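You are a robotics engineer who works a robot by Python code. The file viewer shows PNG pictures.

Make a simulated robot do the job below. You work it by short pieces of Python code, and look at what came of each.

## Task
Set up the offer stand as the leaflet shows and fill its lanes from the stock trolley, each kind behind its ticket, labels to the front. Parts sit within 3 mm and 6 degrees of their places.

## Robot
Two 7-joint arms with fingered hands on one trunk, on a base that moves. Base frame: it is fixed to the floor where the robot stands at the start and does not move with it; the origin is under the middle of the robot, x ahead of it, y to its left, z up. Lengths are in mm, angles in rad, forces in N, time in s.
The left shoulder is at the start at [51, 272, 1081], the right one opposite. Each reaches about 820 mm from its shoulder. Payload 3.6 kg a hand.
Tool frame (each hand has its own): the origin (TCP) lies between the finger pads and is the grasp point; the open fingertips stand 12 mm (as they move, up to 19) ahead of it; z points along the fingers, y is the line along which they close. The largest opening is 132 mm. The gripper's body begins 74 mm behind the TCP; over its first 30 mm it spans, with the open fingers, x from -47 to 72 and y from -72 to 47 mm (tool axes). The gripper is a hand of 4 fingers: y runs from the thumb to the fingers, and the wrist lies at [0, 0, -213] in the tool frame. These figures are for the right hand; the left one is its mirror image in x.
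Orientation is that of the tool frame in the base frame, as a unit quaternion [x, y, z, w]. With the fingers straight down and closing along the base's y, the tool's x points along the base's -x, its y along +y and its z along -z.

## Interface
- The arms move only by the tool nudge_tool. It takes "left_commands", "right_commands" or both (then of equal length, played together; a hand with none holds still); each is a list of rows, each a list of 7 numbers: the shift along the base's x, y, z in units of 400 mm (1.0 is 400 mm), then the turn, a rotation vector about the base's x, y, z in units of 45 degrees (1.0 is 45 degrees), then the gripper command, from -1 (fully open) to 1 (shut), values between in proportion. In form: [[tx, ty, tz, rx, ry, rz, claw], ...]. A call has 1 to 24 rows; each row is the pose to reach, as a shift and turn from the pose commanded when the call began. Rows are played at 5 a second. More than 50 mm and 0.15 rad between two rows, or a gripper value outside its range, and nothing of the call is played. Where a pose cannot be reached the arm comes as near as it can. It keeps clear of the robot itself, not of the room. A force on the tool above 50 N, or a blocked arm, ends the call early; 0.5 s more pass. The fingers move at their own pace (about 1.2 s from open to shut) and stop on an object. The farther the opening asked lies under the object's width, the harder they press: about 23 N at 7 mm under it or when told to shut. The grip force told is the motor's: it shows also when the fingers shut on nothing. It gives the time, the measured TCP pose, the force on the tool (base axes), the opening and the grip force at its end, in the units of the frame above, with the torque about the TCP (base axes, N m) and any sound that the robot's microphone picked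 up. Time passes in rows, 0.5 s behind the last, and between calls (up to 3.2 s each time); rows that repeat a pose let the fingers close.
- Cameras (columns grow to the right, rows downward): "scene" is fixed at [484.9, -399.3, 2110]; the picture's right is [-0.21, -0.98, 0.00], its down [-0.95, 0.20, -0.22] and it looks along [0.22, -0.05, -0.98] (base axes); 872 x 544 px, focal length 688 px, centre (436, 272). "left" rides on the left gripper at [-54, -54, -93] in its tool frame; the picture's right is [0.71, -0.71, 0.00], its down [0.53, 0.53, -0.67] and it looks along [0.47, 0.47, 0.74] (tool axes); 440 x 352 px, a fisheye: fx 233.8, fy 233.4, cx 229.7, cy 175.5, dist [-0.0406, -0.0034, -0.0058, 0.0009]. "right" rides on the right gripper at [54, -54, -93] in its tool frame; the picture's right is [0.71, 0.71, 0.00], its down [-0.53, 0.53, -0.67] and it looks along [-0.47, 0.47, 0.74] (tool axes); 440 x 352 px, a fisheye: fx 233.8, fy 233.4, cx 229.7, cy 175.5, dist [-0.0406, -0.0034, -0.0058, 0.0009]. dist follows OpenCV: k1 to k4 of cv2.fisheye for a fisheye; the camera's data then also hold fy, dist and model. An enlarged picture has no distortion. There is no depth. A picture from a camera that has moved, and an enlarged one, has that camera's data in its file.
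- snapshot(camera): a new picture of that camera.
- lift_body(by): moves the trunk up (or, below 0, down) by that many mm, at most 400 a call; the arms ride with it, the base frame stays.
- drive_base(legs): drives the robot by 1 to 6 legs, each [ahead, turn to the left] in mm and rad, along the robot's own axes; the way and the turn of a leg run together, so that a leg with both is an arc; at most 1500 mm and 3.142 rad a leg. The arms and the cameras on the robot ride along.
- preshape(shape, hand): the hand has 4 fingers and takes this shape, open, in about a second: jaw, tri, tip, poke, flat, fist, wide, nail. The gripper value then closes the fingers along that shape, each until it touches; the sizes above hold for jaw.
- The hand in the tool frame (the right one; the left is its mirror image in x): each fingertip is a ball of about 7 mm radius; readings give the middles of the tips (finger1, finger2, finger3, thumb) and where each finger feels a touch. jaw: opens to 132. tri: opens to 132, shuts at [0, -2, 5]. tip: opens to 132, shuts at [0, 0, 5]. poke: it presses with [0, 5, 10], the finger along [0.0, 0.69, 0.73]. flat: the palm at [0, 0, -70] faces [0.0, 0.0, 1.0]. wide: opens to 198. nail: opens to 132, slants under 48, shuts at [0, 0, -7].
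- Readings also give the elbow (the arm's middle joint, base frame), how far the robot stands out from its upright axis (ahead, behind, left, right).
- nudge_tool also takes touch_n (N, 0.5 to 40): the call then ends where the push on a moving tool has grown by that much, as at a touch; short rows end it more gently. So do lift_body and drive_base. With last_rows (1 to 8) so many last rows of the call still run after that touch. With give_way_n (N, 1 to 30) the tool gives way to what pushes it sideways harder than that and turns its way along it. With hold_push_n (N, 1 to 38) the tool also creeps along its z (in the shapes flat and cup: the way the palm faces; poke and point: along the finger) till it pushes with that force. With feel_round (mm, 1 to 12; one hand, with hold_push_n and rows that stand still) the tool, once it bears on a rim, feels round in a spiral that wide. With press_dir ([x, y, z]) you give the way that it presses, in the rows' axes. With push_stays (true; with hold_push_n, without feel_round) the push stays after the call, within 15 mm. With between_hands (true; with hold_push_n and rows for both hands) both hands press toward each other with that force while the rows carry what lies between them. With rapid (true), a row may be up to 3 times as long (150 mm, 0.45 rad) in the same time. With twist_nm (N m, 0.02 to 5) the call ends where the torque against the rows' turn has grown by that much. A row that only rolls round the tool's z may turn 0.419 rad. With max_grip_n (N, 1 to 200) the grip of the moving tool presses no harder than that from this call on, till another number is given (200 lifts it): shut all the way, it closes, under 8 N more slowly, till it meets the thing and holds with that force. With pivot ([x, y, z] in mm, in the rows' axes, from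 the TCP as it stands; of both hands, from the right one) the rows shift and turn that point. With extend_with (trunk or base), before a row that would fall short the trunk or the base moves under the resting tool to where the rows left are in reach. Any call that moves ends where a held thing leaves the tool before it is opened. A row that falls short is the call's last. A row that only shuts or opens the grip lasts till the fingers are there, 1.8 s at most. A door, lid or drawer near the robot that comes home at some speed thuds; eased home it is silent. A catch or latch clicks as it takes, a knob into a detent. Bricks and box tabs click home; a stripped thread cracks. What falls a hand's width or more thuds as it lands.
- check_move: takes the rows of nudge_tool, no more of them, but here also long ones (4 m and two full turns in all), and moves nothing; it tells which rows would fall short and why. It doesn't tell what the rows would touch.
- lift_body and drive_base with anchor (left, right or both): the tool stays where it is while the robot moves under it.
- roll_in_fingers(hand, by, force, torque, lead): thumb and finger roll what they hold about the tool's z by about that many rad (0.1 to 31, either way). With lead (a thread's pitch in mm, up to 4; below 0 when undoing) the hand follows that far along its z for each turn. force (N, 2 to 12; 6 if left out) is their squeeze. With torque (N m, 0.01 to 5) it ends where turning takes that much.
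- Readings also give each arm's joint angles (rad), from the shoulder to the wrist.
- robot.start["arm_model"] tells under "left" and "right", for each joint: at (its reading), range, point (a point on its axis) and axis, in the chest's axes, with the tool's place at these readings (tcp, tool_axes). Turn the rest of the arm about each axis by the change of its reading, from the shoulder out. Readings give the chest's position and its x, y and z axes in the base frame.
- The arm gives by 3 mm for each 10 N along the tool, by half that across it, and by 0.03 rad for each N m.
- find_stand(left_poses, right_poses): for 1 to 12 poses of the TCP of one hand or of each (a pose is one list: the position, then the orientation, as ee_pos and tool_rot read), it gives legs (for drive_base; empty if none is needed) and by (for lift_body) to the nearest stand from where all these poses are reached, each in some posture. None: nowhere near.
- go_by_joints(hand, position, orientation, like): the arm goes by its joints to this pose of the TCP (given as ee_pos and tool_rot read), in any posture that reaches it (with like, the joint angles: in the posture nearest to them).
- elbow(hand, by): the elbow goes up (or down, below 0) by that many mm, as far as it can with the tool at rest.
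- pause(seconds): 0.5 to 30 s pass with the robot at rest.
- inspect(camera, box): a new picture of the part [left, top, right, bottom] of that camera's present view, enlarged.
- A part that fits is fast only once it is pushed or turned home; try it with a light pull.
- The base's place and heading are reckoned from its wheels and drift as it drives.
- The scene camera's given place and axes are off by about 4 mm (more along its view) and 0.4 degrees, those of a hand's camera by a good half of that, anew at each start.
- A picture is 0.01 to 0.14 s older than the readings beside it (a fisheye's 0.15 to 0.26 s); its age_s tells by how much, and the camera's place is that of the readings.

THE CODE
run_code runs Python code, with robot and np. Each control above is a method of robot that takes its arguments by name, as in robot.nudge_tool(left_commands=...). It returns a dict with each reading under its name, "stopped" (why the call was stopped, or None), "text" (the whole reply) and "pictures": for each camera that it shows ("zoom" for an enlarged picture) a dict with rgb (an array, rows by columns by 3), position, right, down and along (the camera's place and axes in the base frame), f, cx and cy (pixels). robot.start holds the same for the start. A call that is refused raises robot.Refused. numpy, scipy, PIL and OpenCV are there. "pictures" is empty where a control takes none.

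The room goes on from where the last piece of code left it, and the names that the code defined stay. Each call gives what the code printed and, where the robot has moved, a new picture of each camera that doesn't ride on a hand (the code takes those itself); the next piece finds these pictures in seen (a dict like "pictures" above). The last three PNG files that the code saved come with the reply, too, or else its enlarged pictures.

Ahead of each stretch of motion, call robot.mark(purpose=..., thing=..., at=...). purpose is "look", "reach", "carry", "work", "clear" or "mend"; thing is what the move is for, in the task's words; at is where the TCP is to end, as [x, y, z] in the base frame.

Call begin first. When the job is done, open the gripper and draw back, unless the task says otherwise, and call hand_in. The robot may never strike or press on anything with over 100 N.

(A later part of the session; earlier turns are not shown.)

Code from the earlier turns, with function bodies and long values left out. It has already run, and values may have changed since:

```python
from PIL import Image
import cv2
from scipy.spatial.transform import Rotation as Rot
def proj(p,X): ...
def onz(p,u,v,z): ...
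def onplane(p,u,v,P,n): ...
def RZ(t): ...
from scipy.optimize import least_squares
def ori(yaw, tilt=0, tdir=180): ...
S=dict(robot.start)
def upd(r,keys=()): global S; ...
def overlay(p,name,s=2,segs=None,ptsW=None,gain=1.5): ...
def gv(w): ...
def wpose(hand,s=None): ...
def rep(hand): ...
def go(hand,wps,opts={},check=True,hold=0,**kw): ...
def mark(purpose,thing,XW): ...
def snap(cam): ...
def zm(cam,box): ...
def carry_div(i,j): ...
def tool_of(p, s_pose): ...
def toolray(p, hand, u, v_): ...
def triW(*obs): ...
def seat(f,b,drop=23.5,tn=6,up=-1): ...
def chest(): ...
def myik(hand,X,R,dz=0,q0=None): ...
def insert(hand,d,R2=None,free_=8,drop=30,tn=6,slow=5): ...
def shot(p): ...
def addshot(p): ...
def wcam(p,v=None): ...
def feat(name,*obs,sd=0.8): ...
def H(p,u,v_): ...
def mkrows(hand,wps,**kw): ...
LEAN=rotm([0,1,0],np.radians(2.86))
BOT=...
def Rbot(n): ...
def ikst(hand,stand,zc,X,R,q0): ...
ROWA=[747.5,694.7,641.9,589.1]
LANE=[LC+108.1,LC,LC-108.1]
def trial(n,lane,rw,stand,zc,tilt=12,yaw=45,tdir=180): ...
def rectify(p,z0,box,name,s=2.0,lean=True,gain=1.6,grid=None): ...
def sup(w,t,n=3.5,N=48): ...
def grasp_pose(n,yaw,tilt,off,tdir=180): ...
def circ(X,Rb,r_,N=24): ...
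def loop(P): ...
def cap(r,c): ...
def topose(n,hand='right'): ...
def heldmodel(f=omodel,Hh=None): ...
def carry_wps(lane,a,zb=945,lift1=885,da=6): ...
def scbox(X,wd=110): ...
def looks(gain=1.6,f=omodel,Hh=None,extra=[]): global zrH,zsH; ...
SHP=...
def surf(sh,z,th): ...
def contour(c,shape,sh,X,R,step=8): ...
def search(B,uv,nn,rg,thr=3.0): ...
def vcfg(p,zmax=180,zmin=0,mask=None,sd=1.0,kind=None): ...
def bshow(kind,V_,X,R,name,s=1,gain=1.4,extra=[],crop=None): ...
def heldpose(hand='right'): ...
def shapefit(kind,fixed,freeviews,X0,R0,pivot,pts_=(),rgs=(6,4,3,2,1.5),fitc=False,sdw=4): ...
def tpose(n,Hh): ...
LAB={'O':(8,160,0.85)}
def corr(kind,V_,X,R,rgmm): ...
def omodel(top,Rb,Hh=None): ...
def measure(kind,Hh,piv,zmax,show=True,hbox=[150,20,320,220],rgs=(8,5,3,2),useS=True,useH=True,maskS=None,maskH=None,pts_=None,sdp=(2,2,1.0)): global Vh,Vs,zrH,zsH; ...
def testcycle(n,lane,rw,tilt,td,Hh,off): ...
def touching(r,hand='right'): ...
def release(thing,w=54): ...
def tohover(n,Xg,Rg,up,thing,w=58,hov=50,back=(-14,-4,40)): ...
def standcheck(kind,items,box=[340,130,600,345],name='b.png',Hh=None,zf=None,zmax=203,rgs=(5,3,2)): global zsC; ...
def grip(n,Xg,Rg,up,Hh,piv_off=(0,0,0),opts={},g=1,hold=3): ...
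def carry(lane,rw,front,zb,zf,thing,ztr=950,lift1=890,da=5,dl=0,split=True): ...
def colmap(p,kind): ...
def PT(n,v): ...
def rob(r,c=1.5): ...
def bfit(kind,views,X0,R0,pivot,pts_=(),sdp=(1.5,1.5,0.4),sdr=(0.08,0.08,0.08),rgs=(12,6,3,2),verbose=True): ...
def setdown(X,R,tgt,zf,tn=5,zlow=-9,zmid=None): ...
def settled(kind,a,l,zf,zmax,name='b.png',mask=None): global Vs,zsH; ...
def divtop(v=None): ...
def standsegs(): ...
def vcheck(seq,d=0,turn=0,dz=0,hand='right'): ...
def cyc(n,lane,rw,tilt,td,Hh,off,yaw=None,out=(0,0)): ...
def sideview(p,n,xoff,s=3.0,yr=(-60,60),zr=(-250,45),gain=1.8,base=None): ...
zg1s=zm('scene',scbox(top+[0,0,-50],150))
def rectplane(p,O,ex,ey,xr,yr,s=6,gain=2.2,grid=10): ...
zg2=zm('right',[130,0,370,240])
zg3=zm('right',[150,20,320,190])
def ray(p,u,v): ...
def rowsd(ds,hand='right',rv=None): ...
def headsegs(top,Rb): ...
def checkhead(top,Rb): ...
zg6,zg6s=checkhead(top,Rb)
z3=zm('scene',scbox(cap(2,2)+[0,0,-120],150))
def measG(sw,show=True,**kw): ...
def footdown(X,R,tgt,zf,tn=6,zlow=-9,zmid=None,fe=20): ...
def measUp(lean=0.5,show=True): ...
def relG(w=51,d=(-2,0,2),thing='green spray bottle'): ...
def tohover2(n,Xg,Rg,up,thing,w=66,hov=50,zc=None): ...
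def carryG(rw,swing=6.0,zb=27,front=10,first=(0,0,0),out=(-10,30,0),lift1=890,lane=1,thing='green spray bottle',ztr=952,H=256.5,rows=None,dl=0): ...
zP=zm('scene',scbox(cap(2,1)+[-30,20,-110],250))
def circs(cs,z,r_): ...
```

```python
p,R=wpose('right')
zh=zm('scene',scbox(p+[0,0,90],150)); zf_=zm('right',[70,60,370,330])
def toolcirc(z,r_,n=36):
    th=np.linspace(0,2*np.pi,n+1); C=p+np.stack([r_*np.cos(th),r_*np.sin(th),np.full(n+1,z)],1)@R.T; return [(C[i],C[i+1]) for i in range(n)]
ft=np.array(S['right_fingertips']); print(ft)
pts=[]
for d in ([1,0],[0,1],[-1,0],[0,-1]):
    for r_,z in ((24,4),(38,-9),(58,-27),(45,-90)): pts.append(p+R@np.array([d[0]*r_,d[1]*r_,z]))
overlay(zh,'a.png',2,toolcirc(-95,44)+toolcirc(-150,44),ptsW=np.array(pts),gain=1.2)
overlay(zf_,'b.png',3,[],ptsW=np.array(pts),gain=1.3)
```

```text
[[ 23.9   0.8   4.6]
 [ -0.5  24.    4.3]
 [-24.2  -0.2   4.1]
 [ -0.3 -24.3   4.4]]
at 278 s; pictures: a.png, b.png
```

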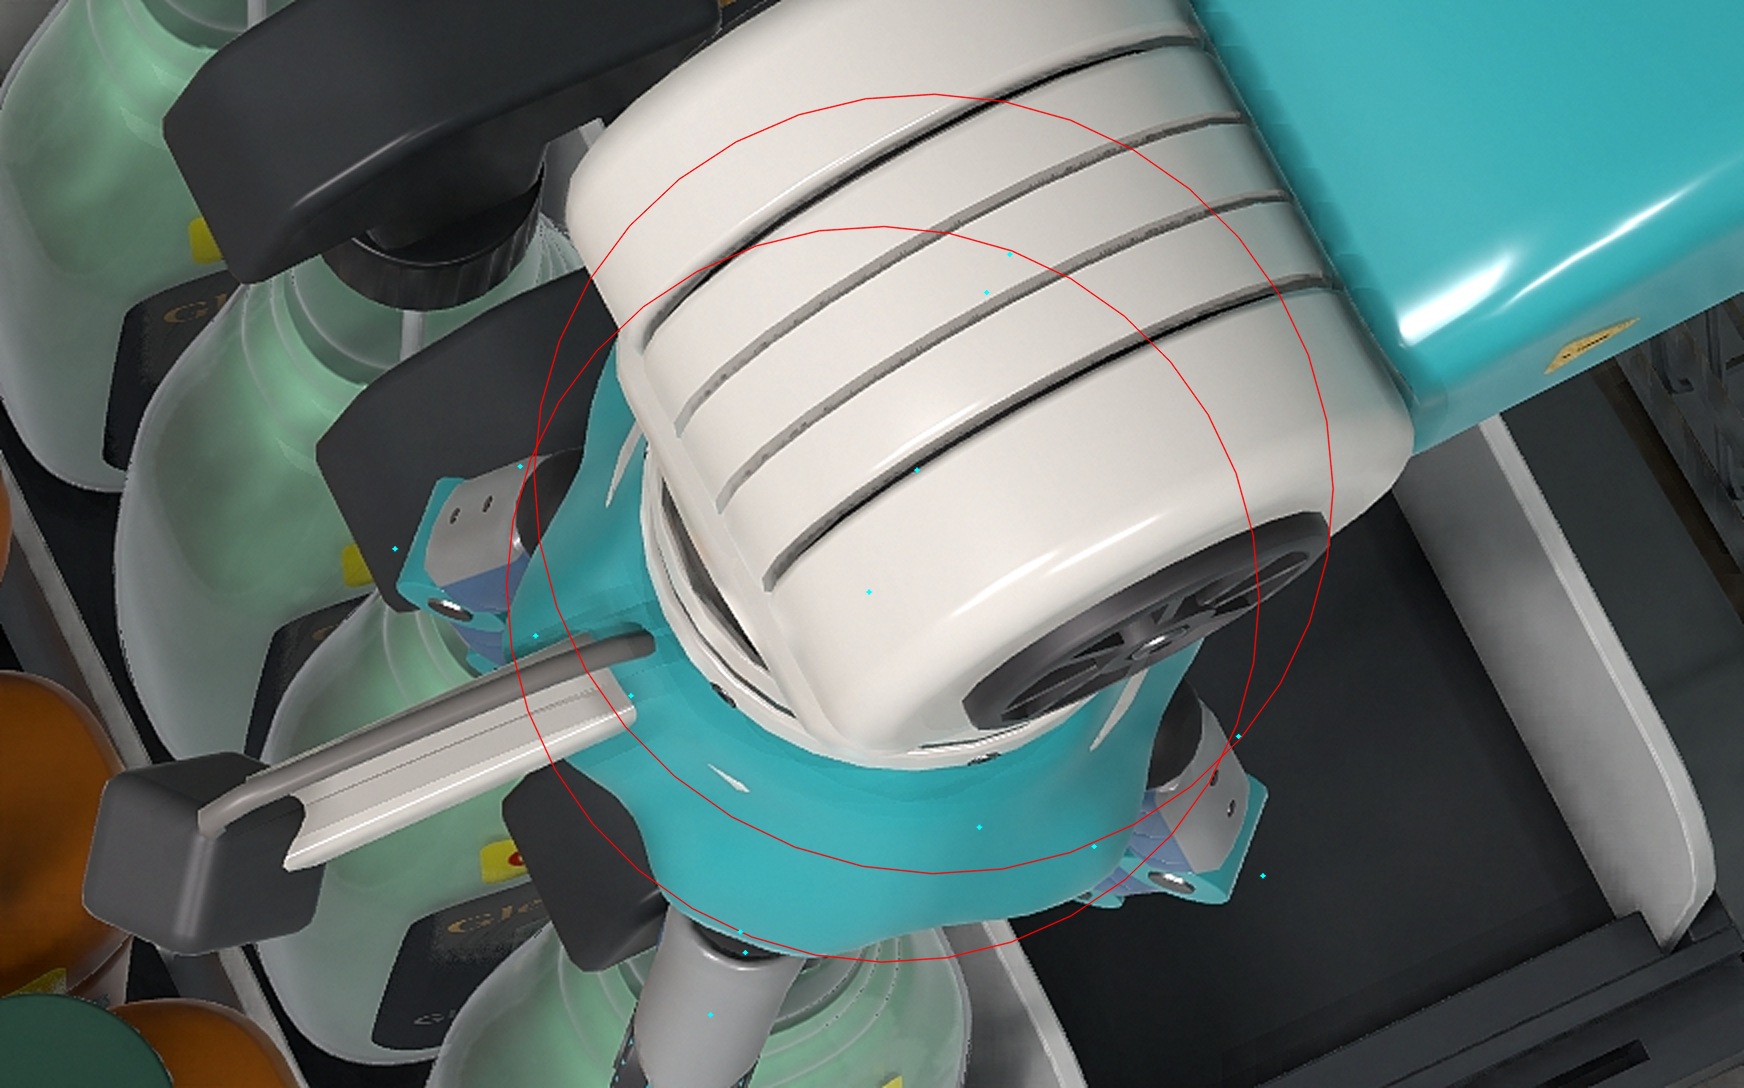

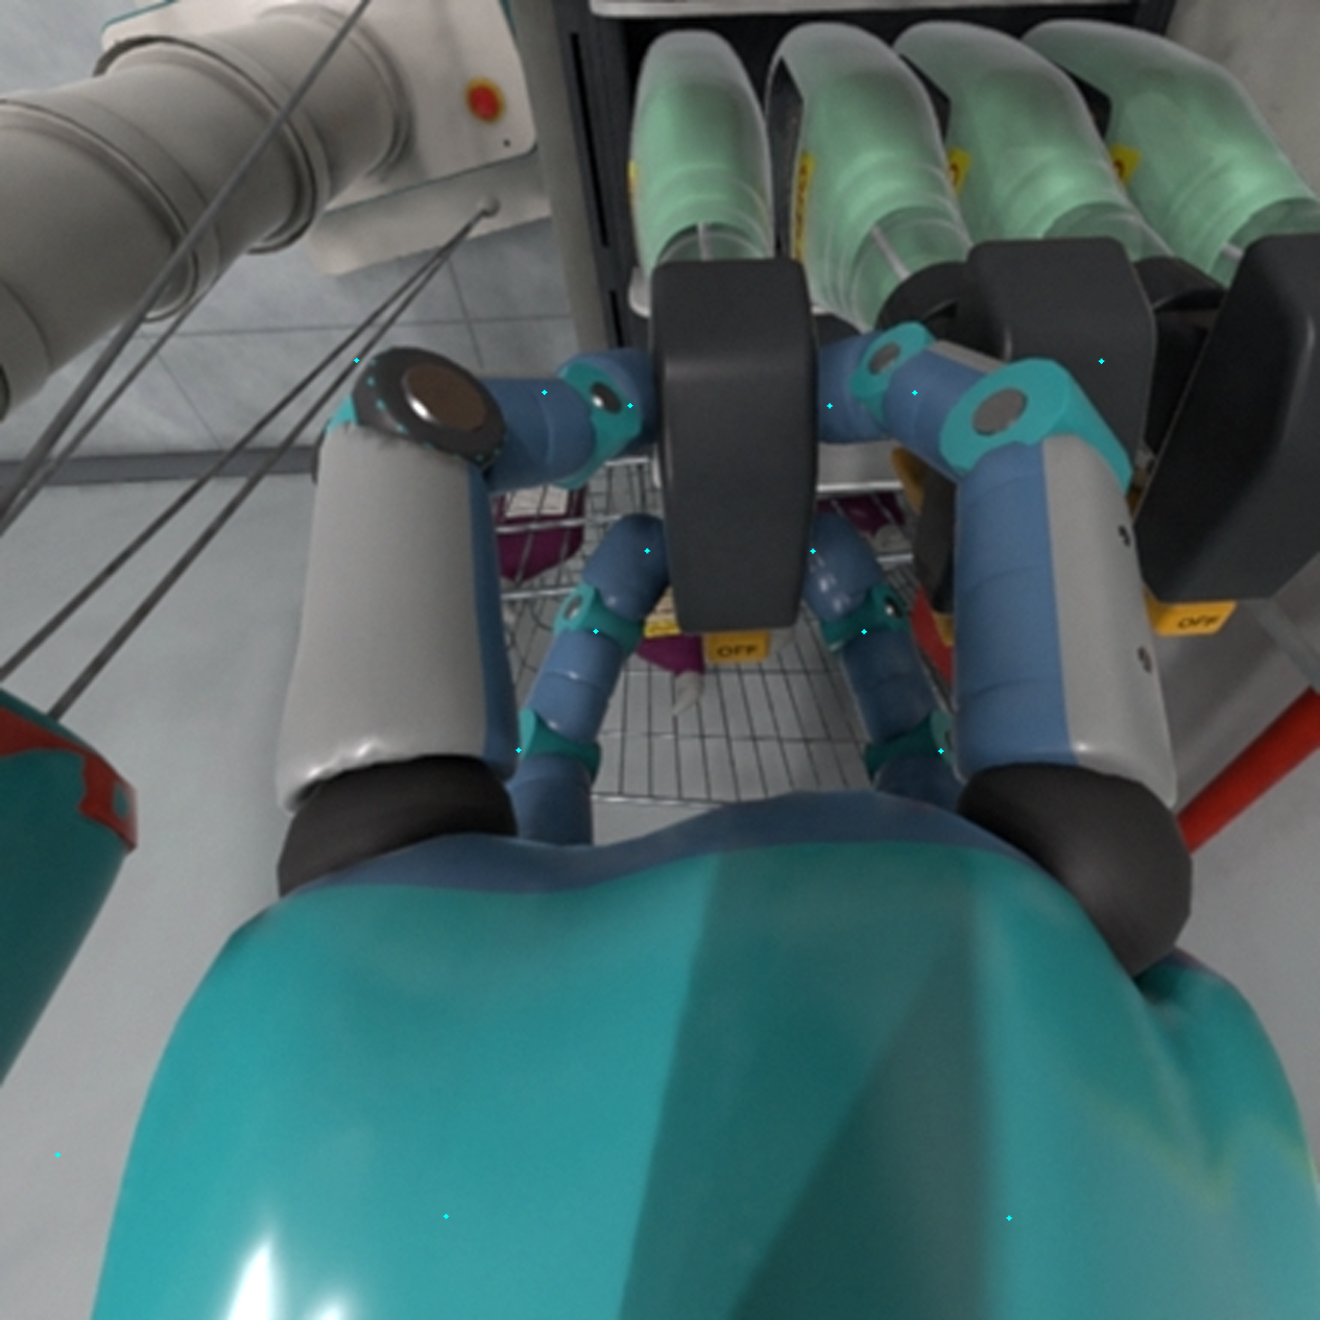

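```python
c=wcam(zf_); T3=lambda u,v:((u+.5)/3-.5,(v+.5)/3-.5)
for nm,uv,nrm,off in [('f1 mid',(998,410),1,-8),('f1 dist',(884,358),1,-7),('f1 base',(1075,875),1,0),('th mid',(445,398),0,9),('th dist',(603,398),0,8),('th base',(395,865),0,0)]:
    P=onplane(c,*T3(*uv),p+R[:,nrm]*off,R[:,nrm]); print(nm,R.T@(P-p))
# purple side views
tP=cap(2,1); RP=Rbot('P3')
ims=[rectplane(zP,tP,RP[:,1],RP[:,2],(-70,70),(-260,10),s=3.5,gain=2.2),rectplane(zg3,cap(3,0),Rbot('P4')[:,1],RP[:,2],(-70,70),(-260,10),s=3.5,gain=2.2),rectplane(zg2,cap(3,0),Rbot('P4')[:,1],RP[:,2],(-70,70),(-260,10),s=3.5,gain=2.2)]
Image.fromarray(np.hstack(ims)).save('a.png')
```

```text
f1 mid [ 47.5  -8.  -34.4]
f1 dist [37.9 -7.  -8.1]
f1 base [ 35.6  -0.  -74.7]
th mid [  9.  -49.2 -35.4]
th dist [  8.  -32.5 -13.8]
th base [  0.  -34.5 -73.8]
at 278 s; pictures: a.png
```

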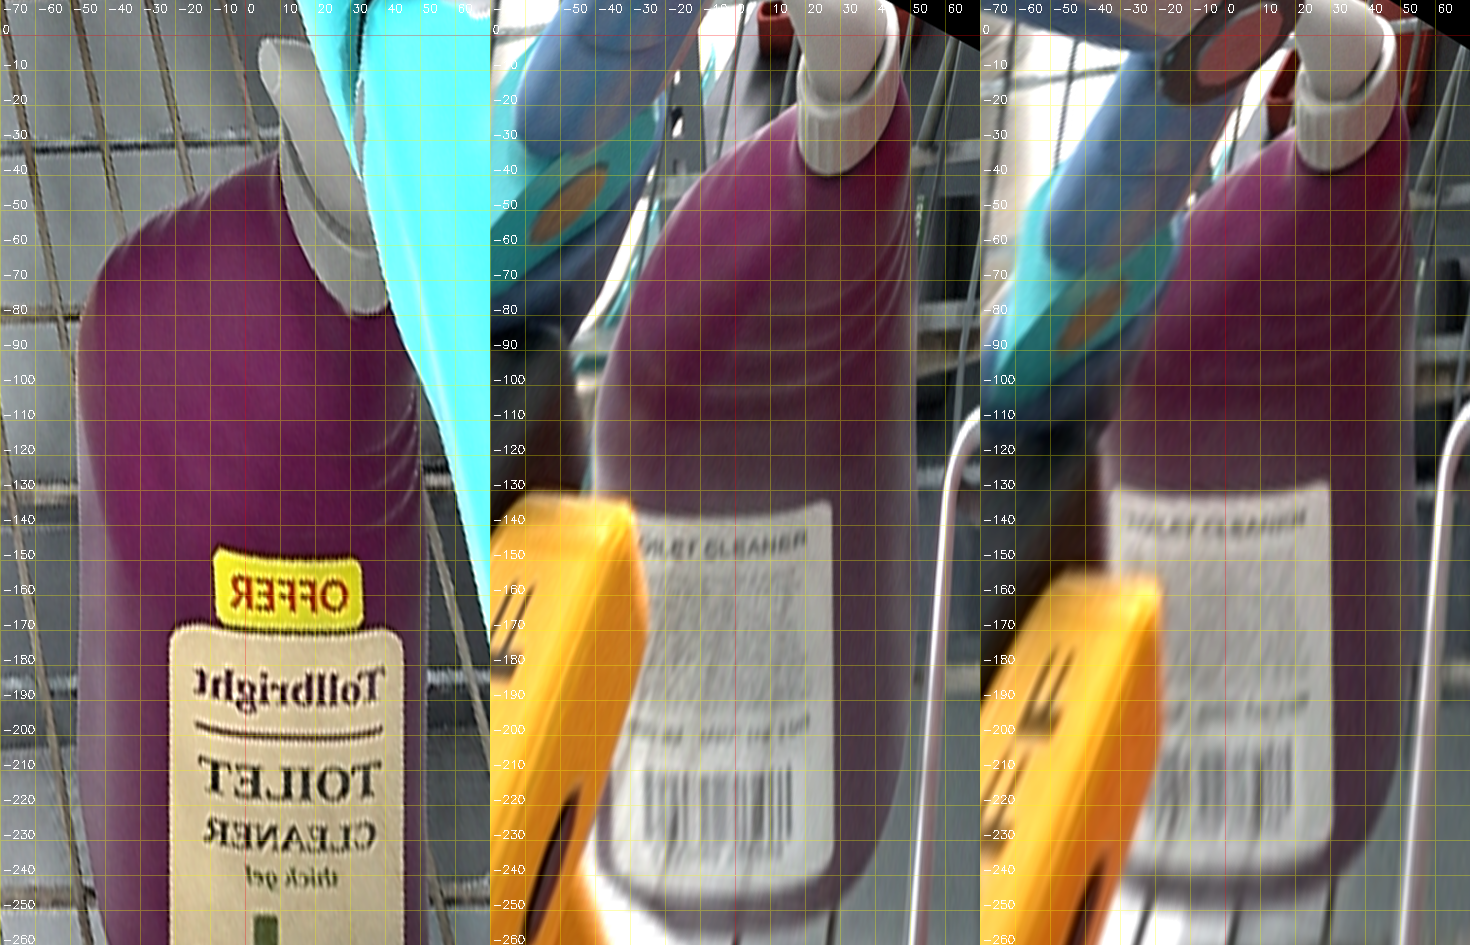

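```python
def collar(top,Rb,cy=26,r_=14.5,z0=-55,z1=-40,tip=(0,7,-10)):
    th=np.linspace(0,2*np.pi,25); sg=[]
    for z in (z0,z1):
        C=top+np.stack([r_*np.cos(th),cy+r_*np.sin(th),np.full(25,z)],1)@Rb.T; sg+=[(C[i],C[i+1]) for i in range(24)]
    sg+=[(top+Rb@[0,cy,z1],top+Rb@np.array(tip,float))]
    return sg
def cropov(p,X,segs,half=45,out=440,gain=1.8):
    c=wcam(p); uv=proj(c,X)[0]; d=(X-c['position'])@c['along']; hp=half*c['f']/d; s=out/(2*hp)
    M=np.array([[s,0,-(uv[0]-hp)*s],[0,s,-(uv[1]-hp)*s]])
    im=cv2.warpAffine(np.clip(np.asarray(p['rgb']).astype(float)*gain,0,255).astype(np.uint8),M,(out,out),flags=cv2.INTER_CUBIC)
    for A,B in segs:
        q=proj(c,[A,B])@M[:,:2].T+M[:,2]; cv2.line(im,tuple(np.round(q[0]*16).astype(int).tolist()),tuple(np.round(q[1]*16).astype(int).tolist()),(255,0,0),1,cv2.LINE_AA,4)
    return im
t4=cap(3,0); R4=Rbot('P4'); Xc=t4+R4@[0,20,-38]
sg=collar(t4,R4)
t3=cap(2,1); t2=cap(1,2); R3=Rbot('P3'); R2=Rbot('P2')
row1=[cropov(q,Xc,sg,35) for q in (zg1s,zg2,zg3)]
row2=[cropov(z3,t3+R3@[0,20,-38],collar(t3,R3),35),cropov(z3,t2+R2@[0,20,-38],collar(t2,R2),35),cropov(zg6,t2+R2@[0,20,-38],collar(t2,R2),35)]
Image.fromarray(np.vstack([np.hstack(row1),np.hstack(row2)])).save('a.png')
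```

```text
at 278 s; pictures: a.png
```

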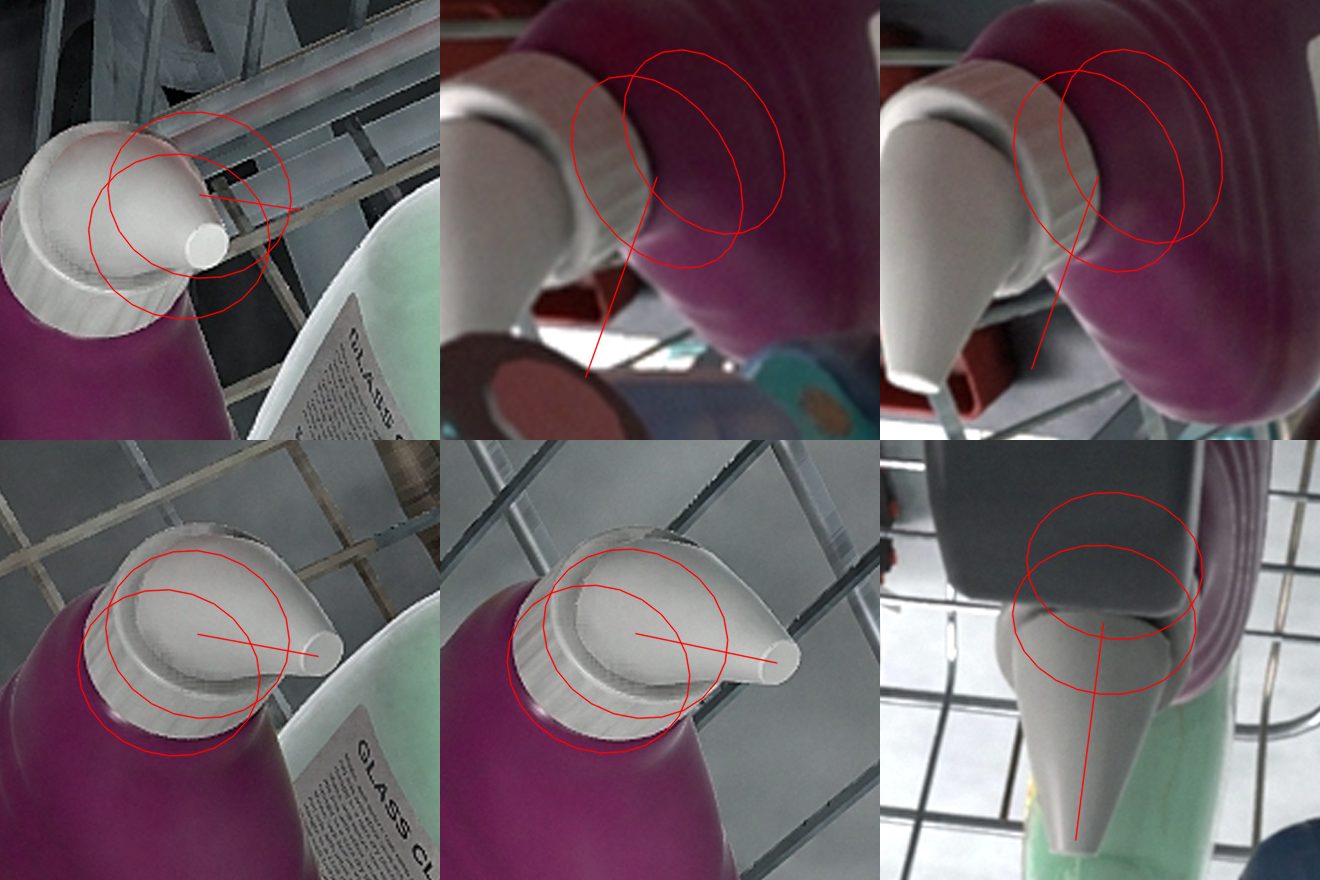

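```python
def uncrop(p,X,pts,ox,oy,half=35,out=440):
    c=wcam(p); uv=proj(c,X)[0]; d=(X-c['position'])@c['along']; hp=half*c['f']/d; s=out/(2*hp)
    return (np.array(pts,float)-[ox,oy])/s+(uv-hp), s
X3c=t3+R3@[0,20,-38]; X2c=t2+R2@[0,20,-38]
OBSP=[('P4',zg1s,Xc,0,0,{'tip':[(206,246)],'top':[(20,205),(30,250),(60,278),(100,290),(150,283),(100,122),(50,140)],'bot':[(2,235),(15,285),(50,322),(100,337),(150,325),(185,295)]}),
('P4',zg2,Xc,440,0,{'top':[(500,87),(550,110),(590,160),(603,200),(598,240)],'bot':[(540,52),(590,72),(630,120),(650,180),(645,215)]}),
('P4',zg3,Xc,880,0,{'tip':[(916,384)],'top':[(960,85),(1010,105),(1045,160),(1050,220),(1035,265)],'bot':[(1000,60),(1050,80),(1090,130),(1100,190),(1088,235)]}),
('P3',z3,X3c,0,440,{'tip':[(322,652)],'top':[(113,610),(120,660),(160,693),(200,700),(250,688),(200,524),(150,538)],'bot':[(85,640),(95,690),(135,728),(185,738),(240,722)]}),
('P2',z3,X2c,440,440,{'tip':[(779,662)],'top':[(550,610),(560,660),(600,692),(650,698),(650,526),(590,545)],'bot':[(514,640),(525,695),(565,730),(610,738),(665,722)]}),
('P2',zg6,X2c,880,440,{'tip':[(1076,852)]})]
names=['P4','P3','P2']; D=[]
for nm,q,X_,ox,oy,dd in OBSP:
    c=wcam(q)
    for k,pts in dd.items():
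        uv,s=uncrop(q,X_,pts,ox,oy)
        for u_ in uv: D.append((names.index(nm),k,)+ray(c,*u_))
def resP(x):
    cy,r_,z0,z1,ty,tz=x[:6]; out=[]
    for i,k,o,d in D:
        da,dl,yw=x[6+3*i:9+3*i]; Rb_=Rbot(names[i])@RZ(yw); t_=cap(*BOT[names[i]][:2])+LEAN@[da,dl,0]
        o_=Rb_.T@(o-t_); d_=Rb_.T@d
        if k=='tip': v_=np.array([0,ty,tz])-o_; out+=list((v_-d_*(v_@d_))/0.5)
        else:
            P=o_+d_*(((z1 if k=='top' else z0)-o_[2])/d_[2]); out.append((np.hypot(P[0],P[1]-cy)-r_)/0.6)
    out+=[(cy-26)/1,x[6]/10,x[7]/30,x[8]/0.1]+list(x[9:]/np.array([1.5,1.5,.05]*2))
    return np.array(out)
s=least_squares(resP,np.r_[26,14.5,-55,-40,7,-10,np.zeros(9)]); xP=s.x
print(np.round(xP[:6],1),np.round(xP[6:].reshape(3,3)*[1,1,57.3],1),np.std(s.fun))
CY,CR,CZ0,CZ1,TY,TZ=xP[:6]
def ppose(i): 
    da,dl,yw=xP[6+3*i:9+3*i]; return cap(*BOT[names[i]][:2])+LEAN@[da,dl,0],Rbot(names[i])@RZ(yw)
col=lambda t_,R_:collar(t_,R_,CY,CR,CZ0,CZ1,(0,TY,TZ))
row1=[cropov(q,ppose(0)[0]+R4@[0,20,-30],col(*ppose(0)),35) for q in (zg1s,zg2,zg3)]
row2=[cropov(z3,X3c,col(*ppose(1)),35),cropov(z3,X2c,col(*ppose(2)),35),cropov(zg6,X2c,col(*ppose(2)),35)]
Image.fromarray(np.vstack([np.hstack(row1),np.hstack(row2)])).save('a.png')
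```

```text
[ 28.2  15.3 -61.3 -46.8   3.1  -7.3] [[  4.2  17.9 -18.2]
 [  2.9   0.2 -12.6]
 [  2.4   0.7 -14.2]] 5.087156322224076
at 278 s; pictures: a.png
```

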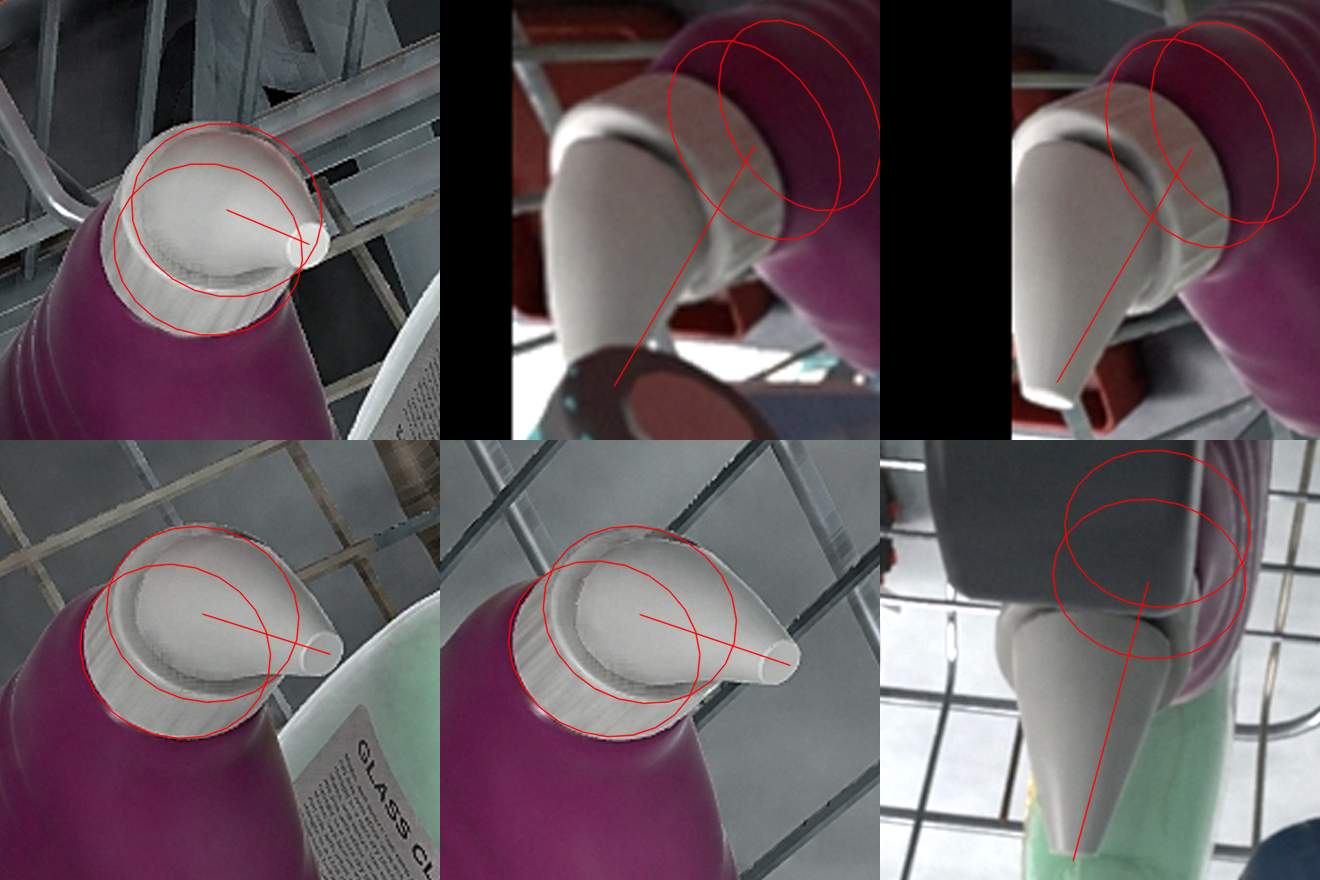

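```python
import types
for k,f in list(globals().items()):
    if isinstance(f,types.FunctionType):
        def alln(co):
            o=set(co.co_names)
            for cc in co.co_consts:
                if isinstance(cc,types.CodeType): o|=alln(cc)
            return o
        bad=alln(f.__code__)&{'names','D','col','s','c','t2','t3','t4','R2','R3','R4','B','w','rv','ds','im','pts','src','dst','sg','cs','top','piv','u','n','z1','z3'}
        if bad and f.__module__==go.__module__: print(k,bad)
s_=least_squares(resP,np.r_[26,15,-50,-36,7,-10,0,20,0,np.zeros(6)],loss='soft_l1'); xP=s_.x
print(np.round(xP[:6],1),np.round(xP[6:].reshape(3,3)*[1,1,57.3],1),np.std(s_.fun))
CY,CR,CZ0,CZ1,TY,TZ=xP[:6]
row1=[cropov(q,ppose(0)[0]+R4@[0,20,-30],col(*ppose(0)),35) for q in (zg1s,zg2,zg3)]
row2=[cropov(z3,X3c,col(*ppose(1)),35),cropov(z3,X2c,col(*ppose(2)),35),cropov(zg6,X2c,col(*ppose(2)),35)]
Image.fromarray(np.vstack([np.hstack(row1),np.hstack(row2)])).save('a.png')
```

```text
measG {'piv'}
measUp {'piv'}
resP {'names', 'D'}
ppose {'names'}
[ 26.1  14.9 -44.7 -29.7   6.3  -6.7] [[ 0.3 17.8 -0.4]
 [-0.1  0.6  3.8]
 [ 0.3  0.3  6.4]] 1.1655740058905304
at 278 s; pictures: a.png
```

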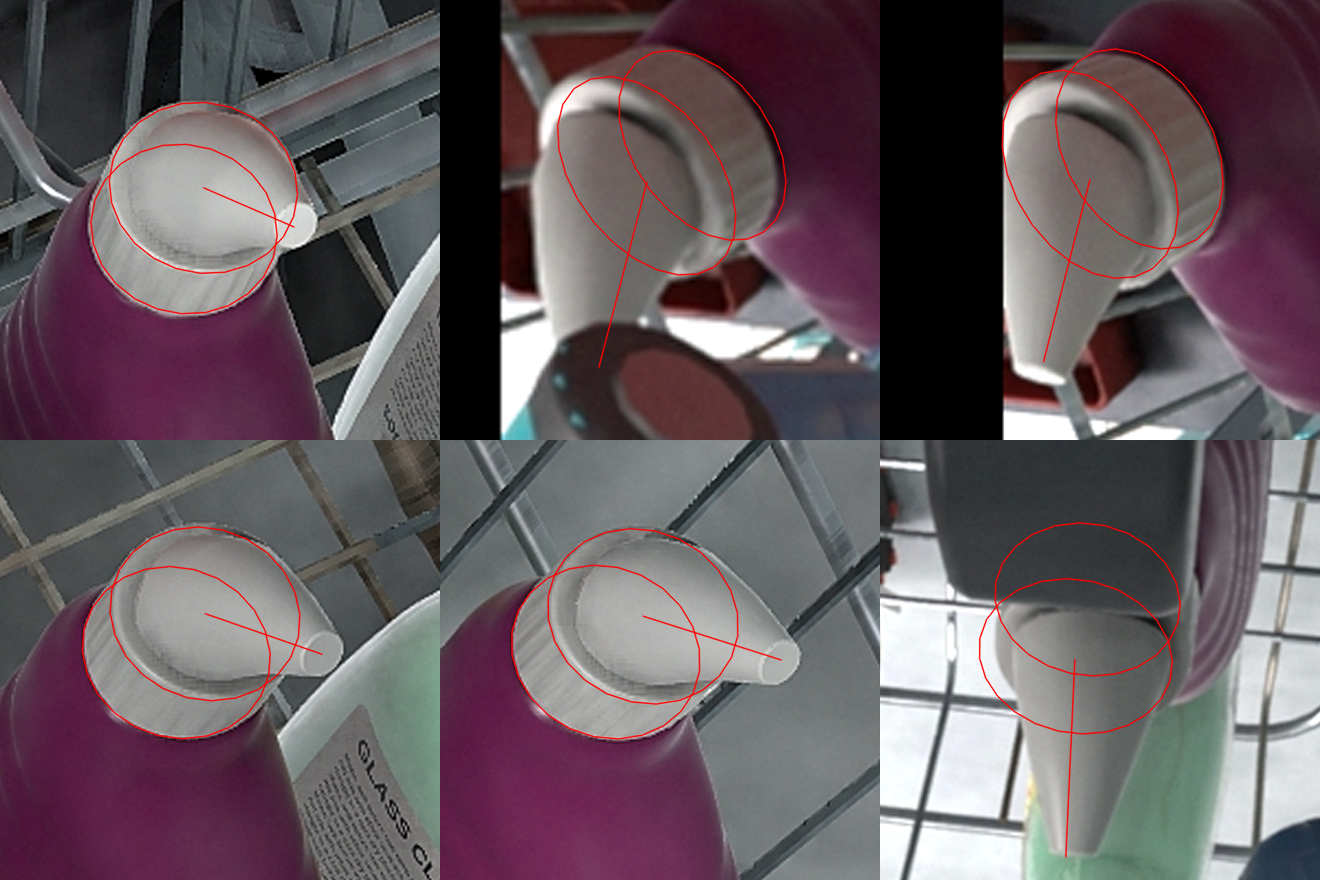

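```python
uvs,_=uncrop(zg6,X2c,[(996,650),(1195,630),(1003,680),(1185,672)],880,440)
for u_ in uvs[[0,2]]: D.append((2,'top')+ray(wcam(zg6),*u_))
def resP2(x): return np.r_[resP(x),x[11]/0.02,x[14]/0.02]
s_=least_squares(resP2,np.r_[26,15,-48,-33,7,-9,0,18,0,np.zeros(6)],loss='soft_l1'); xP=s_.x
print(np.round(xP[:6],1),np.round(xP[6:].reshape(3,3)*[1,1,57.3],1),np.std(s_.fun))
CY,CR,CZ0,CZ1,TY,TZ=xP[:6]
L_=np.array([40,43,45,46,46,46,45,44,42.5,41,40.]); Rr=np.array([-40,-43,-45,-46,-46,-45,-37,-24,-5,8,12.])
SHP['P']=dict(z=np.array([0,4,12,40,100,125,145,160,175,186,192.]),w=L_-Rr,c=(L_+Rr)/2,t=np.array([38,44,48,50,50,49,46,42,36,30,28.]),n=2.6)
print(LAB)
zP3=zm('scene',scbox(cap(2,1)+[0,0,-130],140)); zP2=zm('scene',scbox(cap(1,2)+[0,0,-130],140))
def pbase(i): t_,R_=ppose(i); return t_-R_[:,2]*240,R_
ims=[bshow('P',vcfg(zP3),*pbase(1),None),bshow('P',vcfg(zP2),*pbase(2),None)]
Image.fromarray(np.vstack(ims)).save('a.png')
ims=[bshow('P',vcfg(zg2),*pbase(0),None,2)[:700,:500],bshow('P',vcfg(zg3),*pbase(0),None,2)[:700,:500]]
Image.fromarray(np.hstack(ims)).save('b.png')
```

```text
[ 26.1  14.8 -45.4 -30.3   6.2  -6.1] [[ 0.3 17.8 -0.2]
 [-0.1  1.5  1. ]
 [ 0.3  1.6  1.6]] 1.3122142250395428
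{'O': (20, 178, 0.85)}
at 278 s; pictures: a.png, b.png
```

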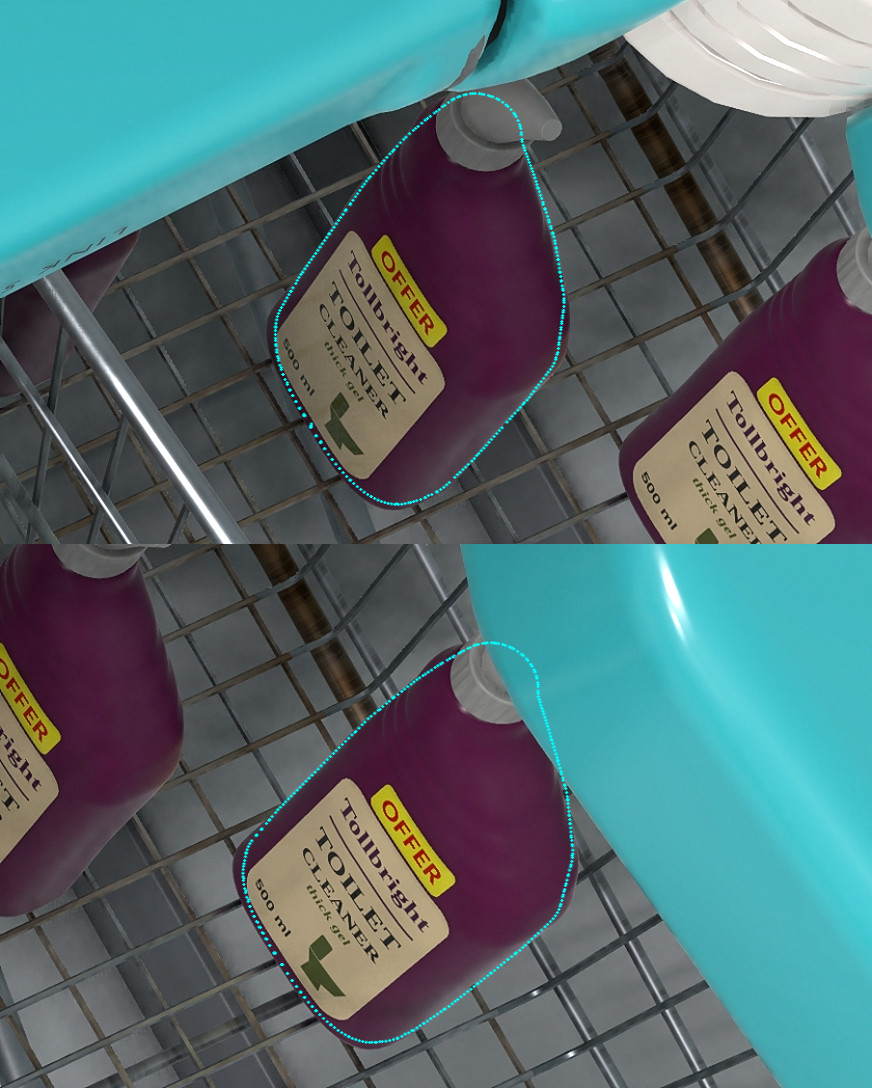

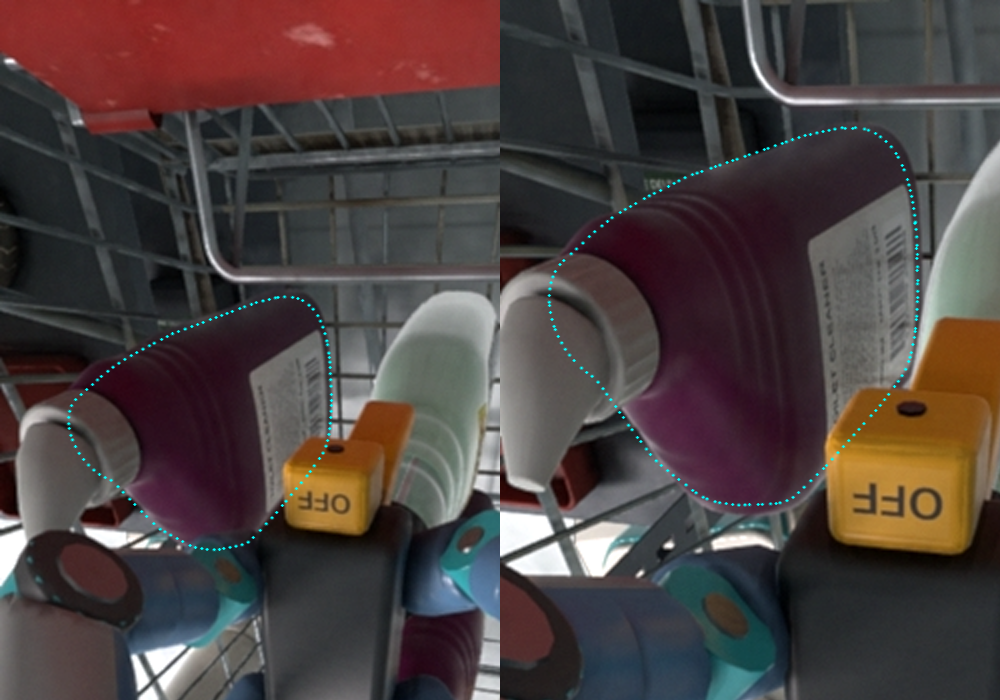

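```python
LAB['P']=(10,125,0.8)
shP0={k:np.copy(v_) for k,v_ in SHP['P'].items()}
FV=[(vcfg(zP3,zmax=180,sd=1.5),)+pbase(1),(vcfg(zP2,zmax=180,sd=1.5),)+pbase(2),(vcfg(zg2,zmax=175,sd=1.5),)+pbase(0),(vcfg(zg3,zmax=175,sd=1.5),)+pbase(0)]
shapefit('P',FV,[],None,None,[0,0,0],rgs=(5,4,3,2),fitc=True,sdw=2.5)
Image.fromarray(np.vstack([bshow('P',FV[0][0],*pbase(1),None),bshow('P',FV[1][0],*pbase(2),None)])).save('a.png')
Image.fromarray(np.hstack([bshow('P',FV[2][0],*pbase(0),None,2)[:700,:500],bshow('P',FV[3][0],*pbase(0),None,2)[:700,:500]])).save('b.png')
```

```text
{'z': array([ -3.2,   0.8,   8.8,  37.4, 100. , 125. , 145. , 160. , 175. , 186. , 192. ]), 'w': array([81. , 87.6, 91.5, 90.1, 87.9, 91. , 83.1, 65.4, 46.1, 32.5, 27.7]), 'c': array([ 0. ,  1.1,  0.3, -0.3,  1. ,  0. ,  2.8, 11.2, 21.3, 28.6, 26. ]), 't': array([37.6, 43.1, 48.6, 50.3, 50.3, 49.9, 44. , 37.1, 32.4, 28. , 26.8]), 'n': np.float64(3.1399558685360565)} n [133, 115, 21, 41] med 0.23
at 278 s; pictures: a.png, b.png
```

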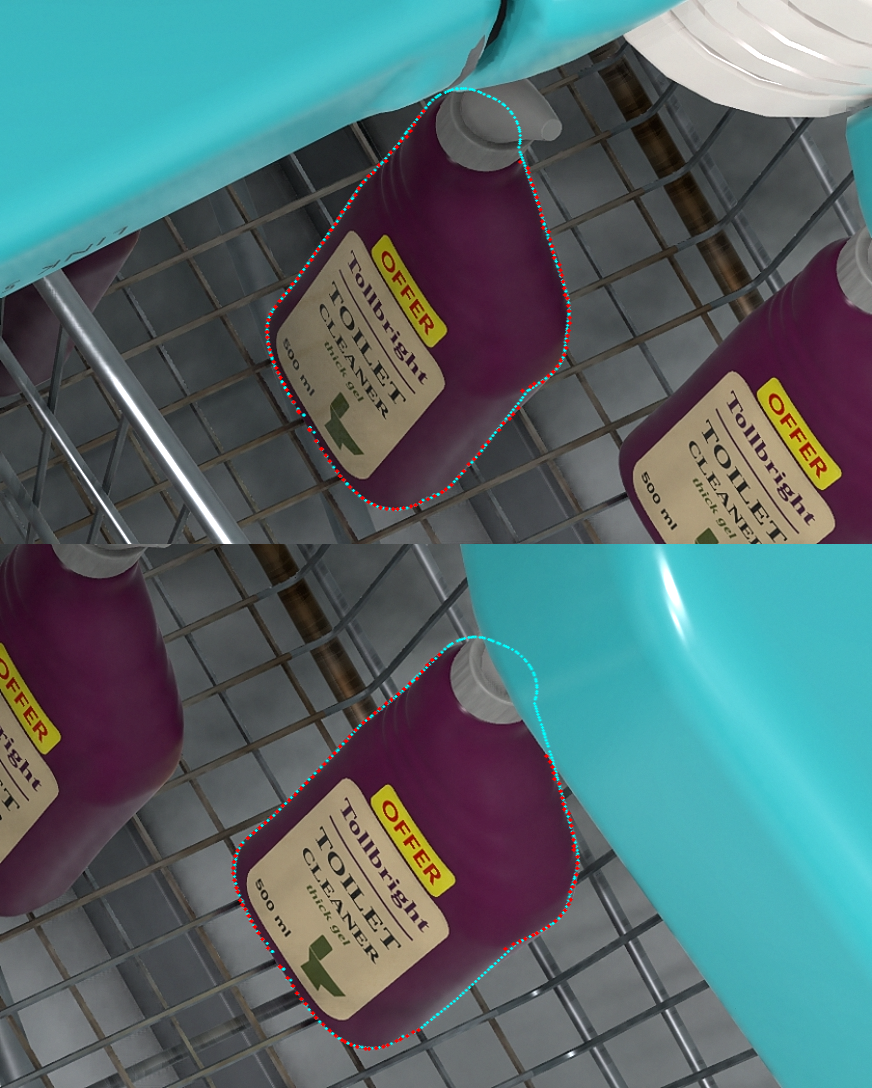

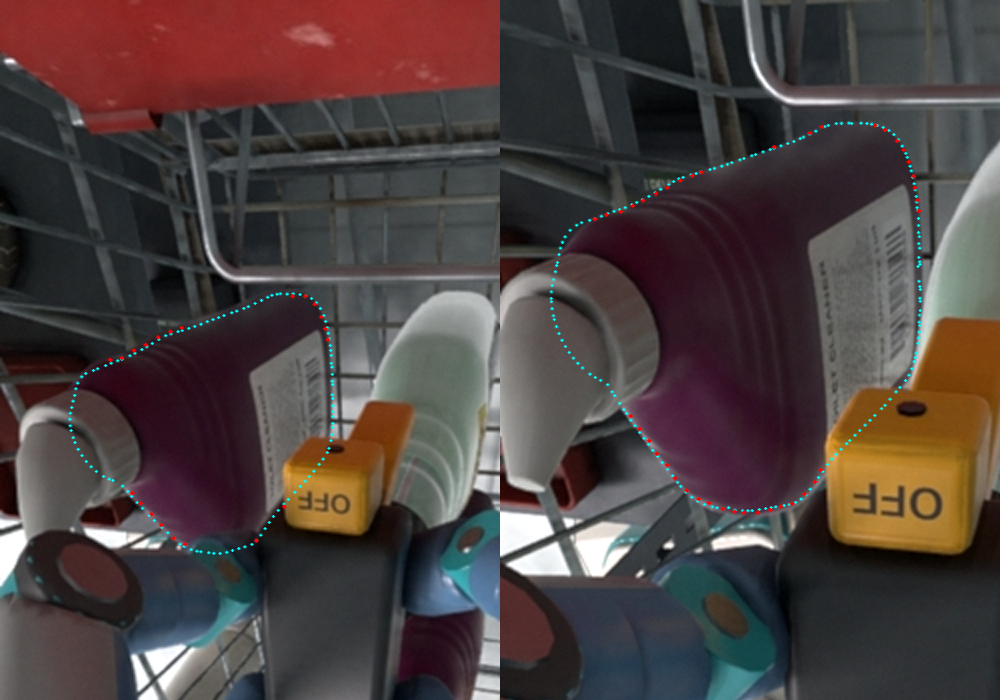

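```python
sc=snap('scene'); c=wcam(sc)
for uv,z in (((523,84),910),((560,140),900),((600,197),890),((660,280),870)): print(onz(c,*uv,z))
def pcyc(n,rw,tilt,td,top_,out=(0,0)):
    yaw=225 if BOT[n][2]==1 else 45; Rb_=Rbot(n); Rg=Rb_@ori(yaw,tilt,td); up=Rb_[:,2]; Xg=top_+Rb_@[0,26,-38]-Rg[:,2]*5; o=np.r_[out,0]
    Rs=ori(yaw,tilt-2,td); zt=853.5+207; am=ROWA[rw]-14; l=LANE[2]+26-10
    return [([580,-760,1190],ori(200)),([600,-950,1150],Rg),(Xg+up*150+o*0.5,Rg),(Xg,Rg),(Xg+up*150+o*0.5,Rg),(Xg+up*290+o,Rg),(Xg+up*370+[0,30,0]+o,Rg),([max(am,600),-920,zt+100],Rot.from_rotvec(0.5*Rot.from_matrix(Rs@Rg.T).as_rotvec()).as_matrix()@Rg),([am,l,zt+95],Rs),([am,l,zt+15],Rs),([ROWA[rw]+3,l+10,zt],Rs)]
print('P4',vcheck(pcyc('P4',0,12,235,ppose(0)[0])))
print('P3',vcheck(pcyc('P3',1,10,270,ppose(1)[0])))
print('P2',vcheck(pcyc('P2',2,10,270,ppose(2)[0])))
print('P1',vcheck(pcyc('P1',3,10,270,cap(0,0),(120,-90))), vcheck(pcyc('P1',3,10,270,cap(0,0),(60,-40))))
```

```text
[ 887.5 -920.   910. ]
[ 759.6 -934.8  900. ]
[ 630.5 -953.5  890. ]
[ 446.3 -985.2  870. ]
P4 OK
P3 OK
P2 OK
P1 OK OK
at 278 s; pictures: scene
```

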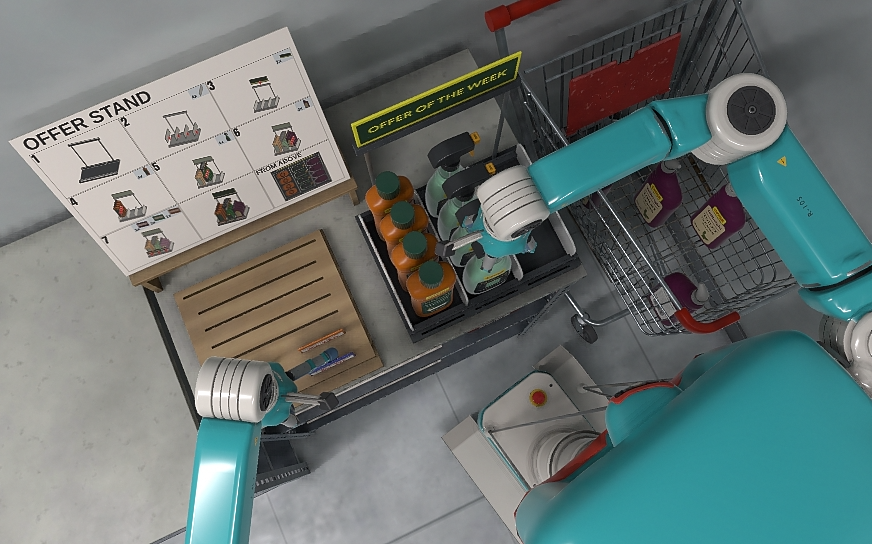

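```python
r=relG(w=52,d=(0,0,-0.5))
n='P4'; top,Rb=ppose(0); up=Rb[:,2]
def pgrasp(top,Rb,yaw,tilt,td,dz=0):
    Rg=Rb@ori(yaw,tilt,td); return top+Rb@np.array([0,CY,(CZ0+CZ1)/2+dz])-Rg[:,2]*5,Rg
Xg,Rg=pgrasp(top,Rb,225,12,235)
p,R=wpose('right'); mark('reach','purple bottle',Xg)
wp=[(p+[0,0,16],R),(p+[-5,0,36],R),(p+[-12,-90,62],R),(Xg+up*200+[-10,0,0],Rg,gv(62)),(Xg+up*62,Rg,gv(62))]
r=go('right',wp,step=47,rstep=0.14,blend=30)
```

```text
right W [ 591.3 -700.1 1115.2] yaw -136.33 zaxis [  60.  -24. -998.] F [ 0.5 -1.3 -0.1] M [-29.   7. -10.] w 53.2 gf 0.0 t 279.1
right W [  753.2 -1041.4   850. ] yaw 135.39 zaxis [ 115. -117. -986.] F [-0.5 -0.4  0.3] M [ 2. 10. 20.] w 61.2 gf 0.0 t 283.2
at 283 s; pictures: scene
```

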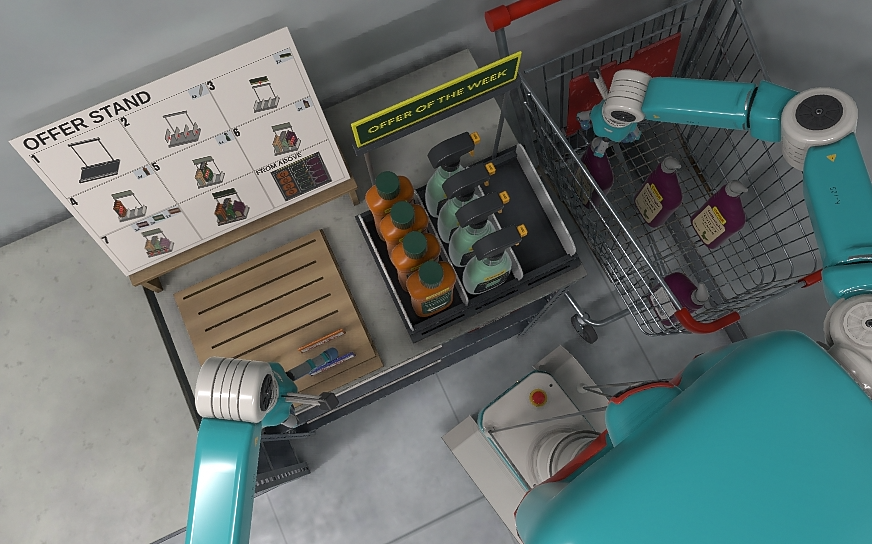

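```python
def checkcollar(top,Rb):
    a=zm('right',[170,50,310,200]); b=zm('scene',scbox(top+Rb@[0,26,-30],90)); Xc_=top+Rb@[0,22,-28]
    Image.fromarray(np.hstack([cropov(a,Xc_,col(top,Rb),35,600),cropov(b,Xc_,col(top,Rb),35,600)])).save('a.png'); return a,b
zp1,zp1s=checkcollar(top,Rb)
zq=zm('scene',scbox([670,-697.5,1080],220)); overlay(zq,'c.png',1,sum([headsegs(np.array([a_,-697.3,1094]),RZ(0)) for a_ in (751.5,696,646,589)],[]),gain=1.7)
```

```text
at 283 s; pictures: a.png, c.png
```

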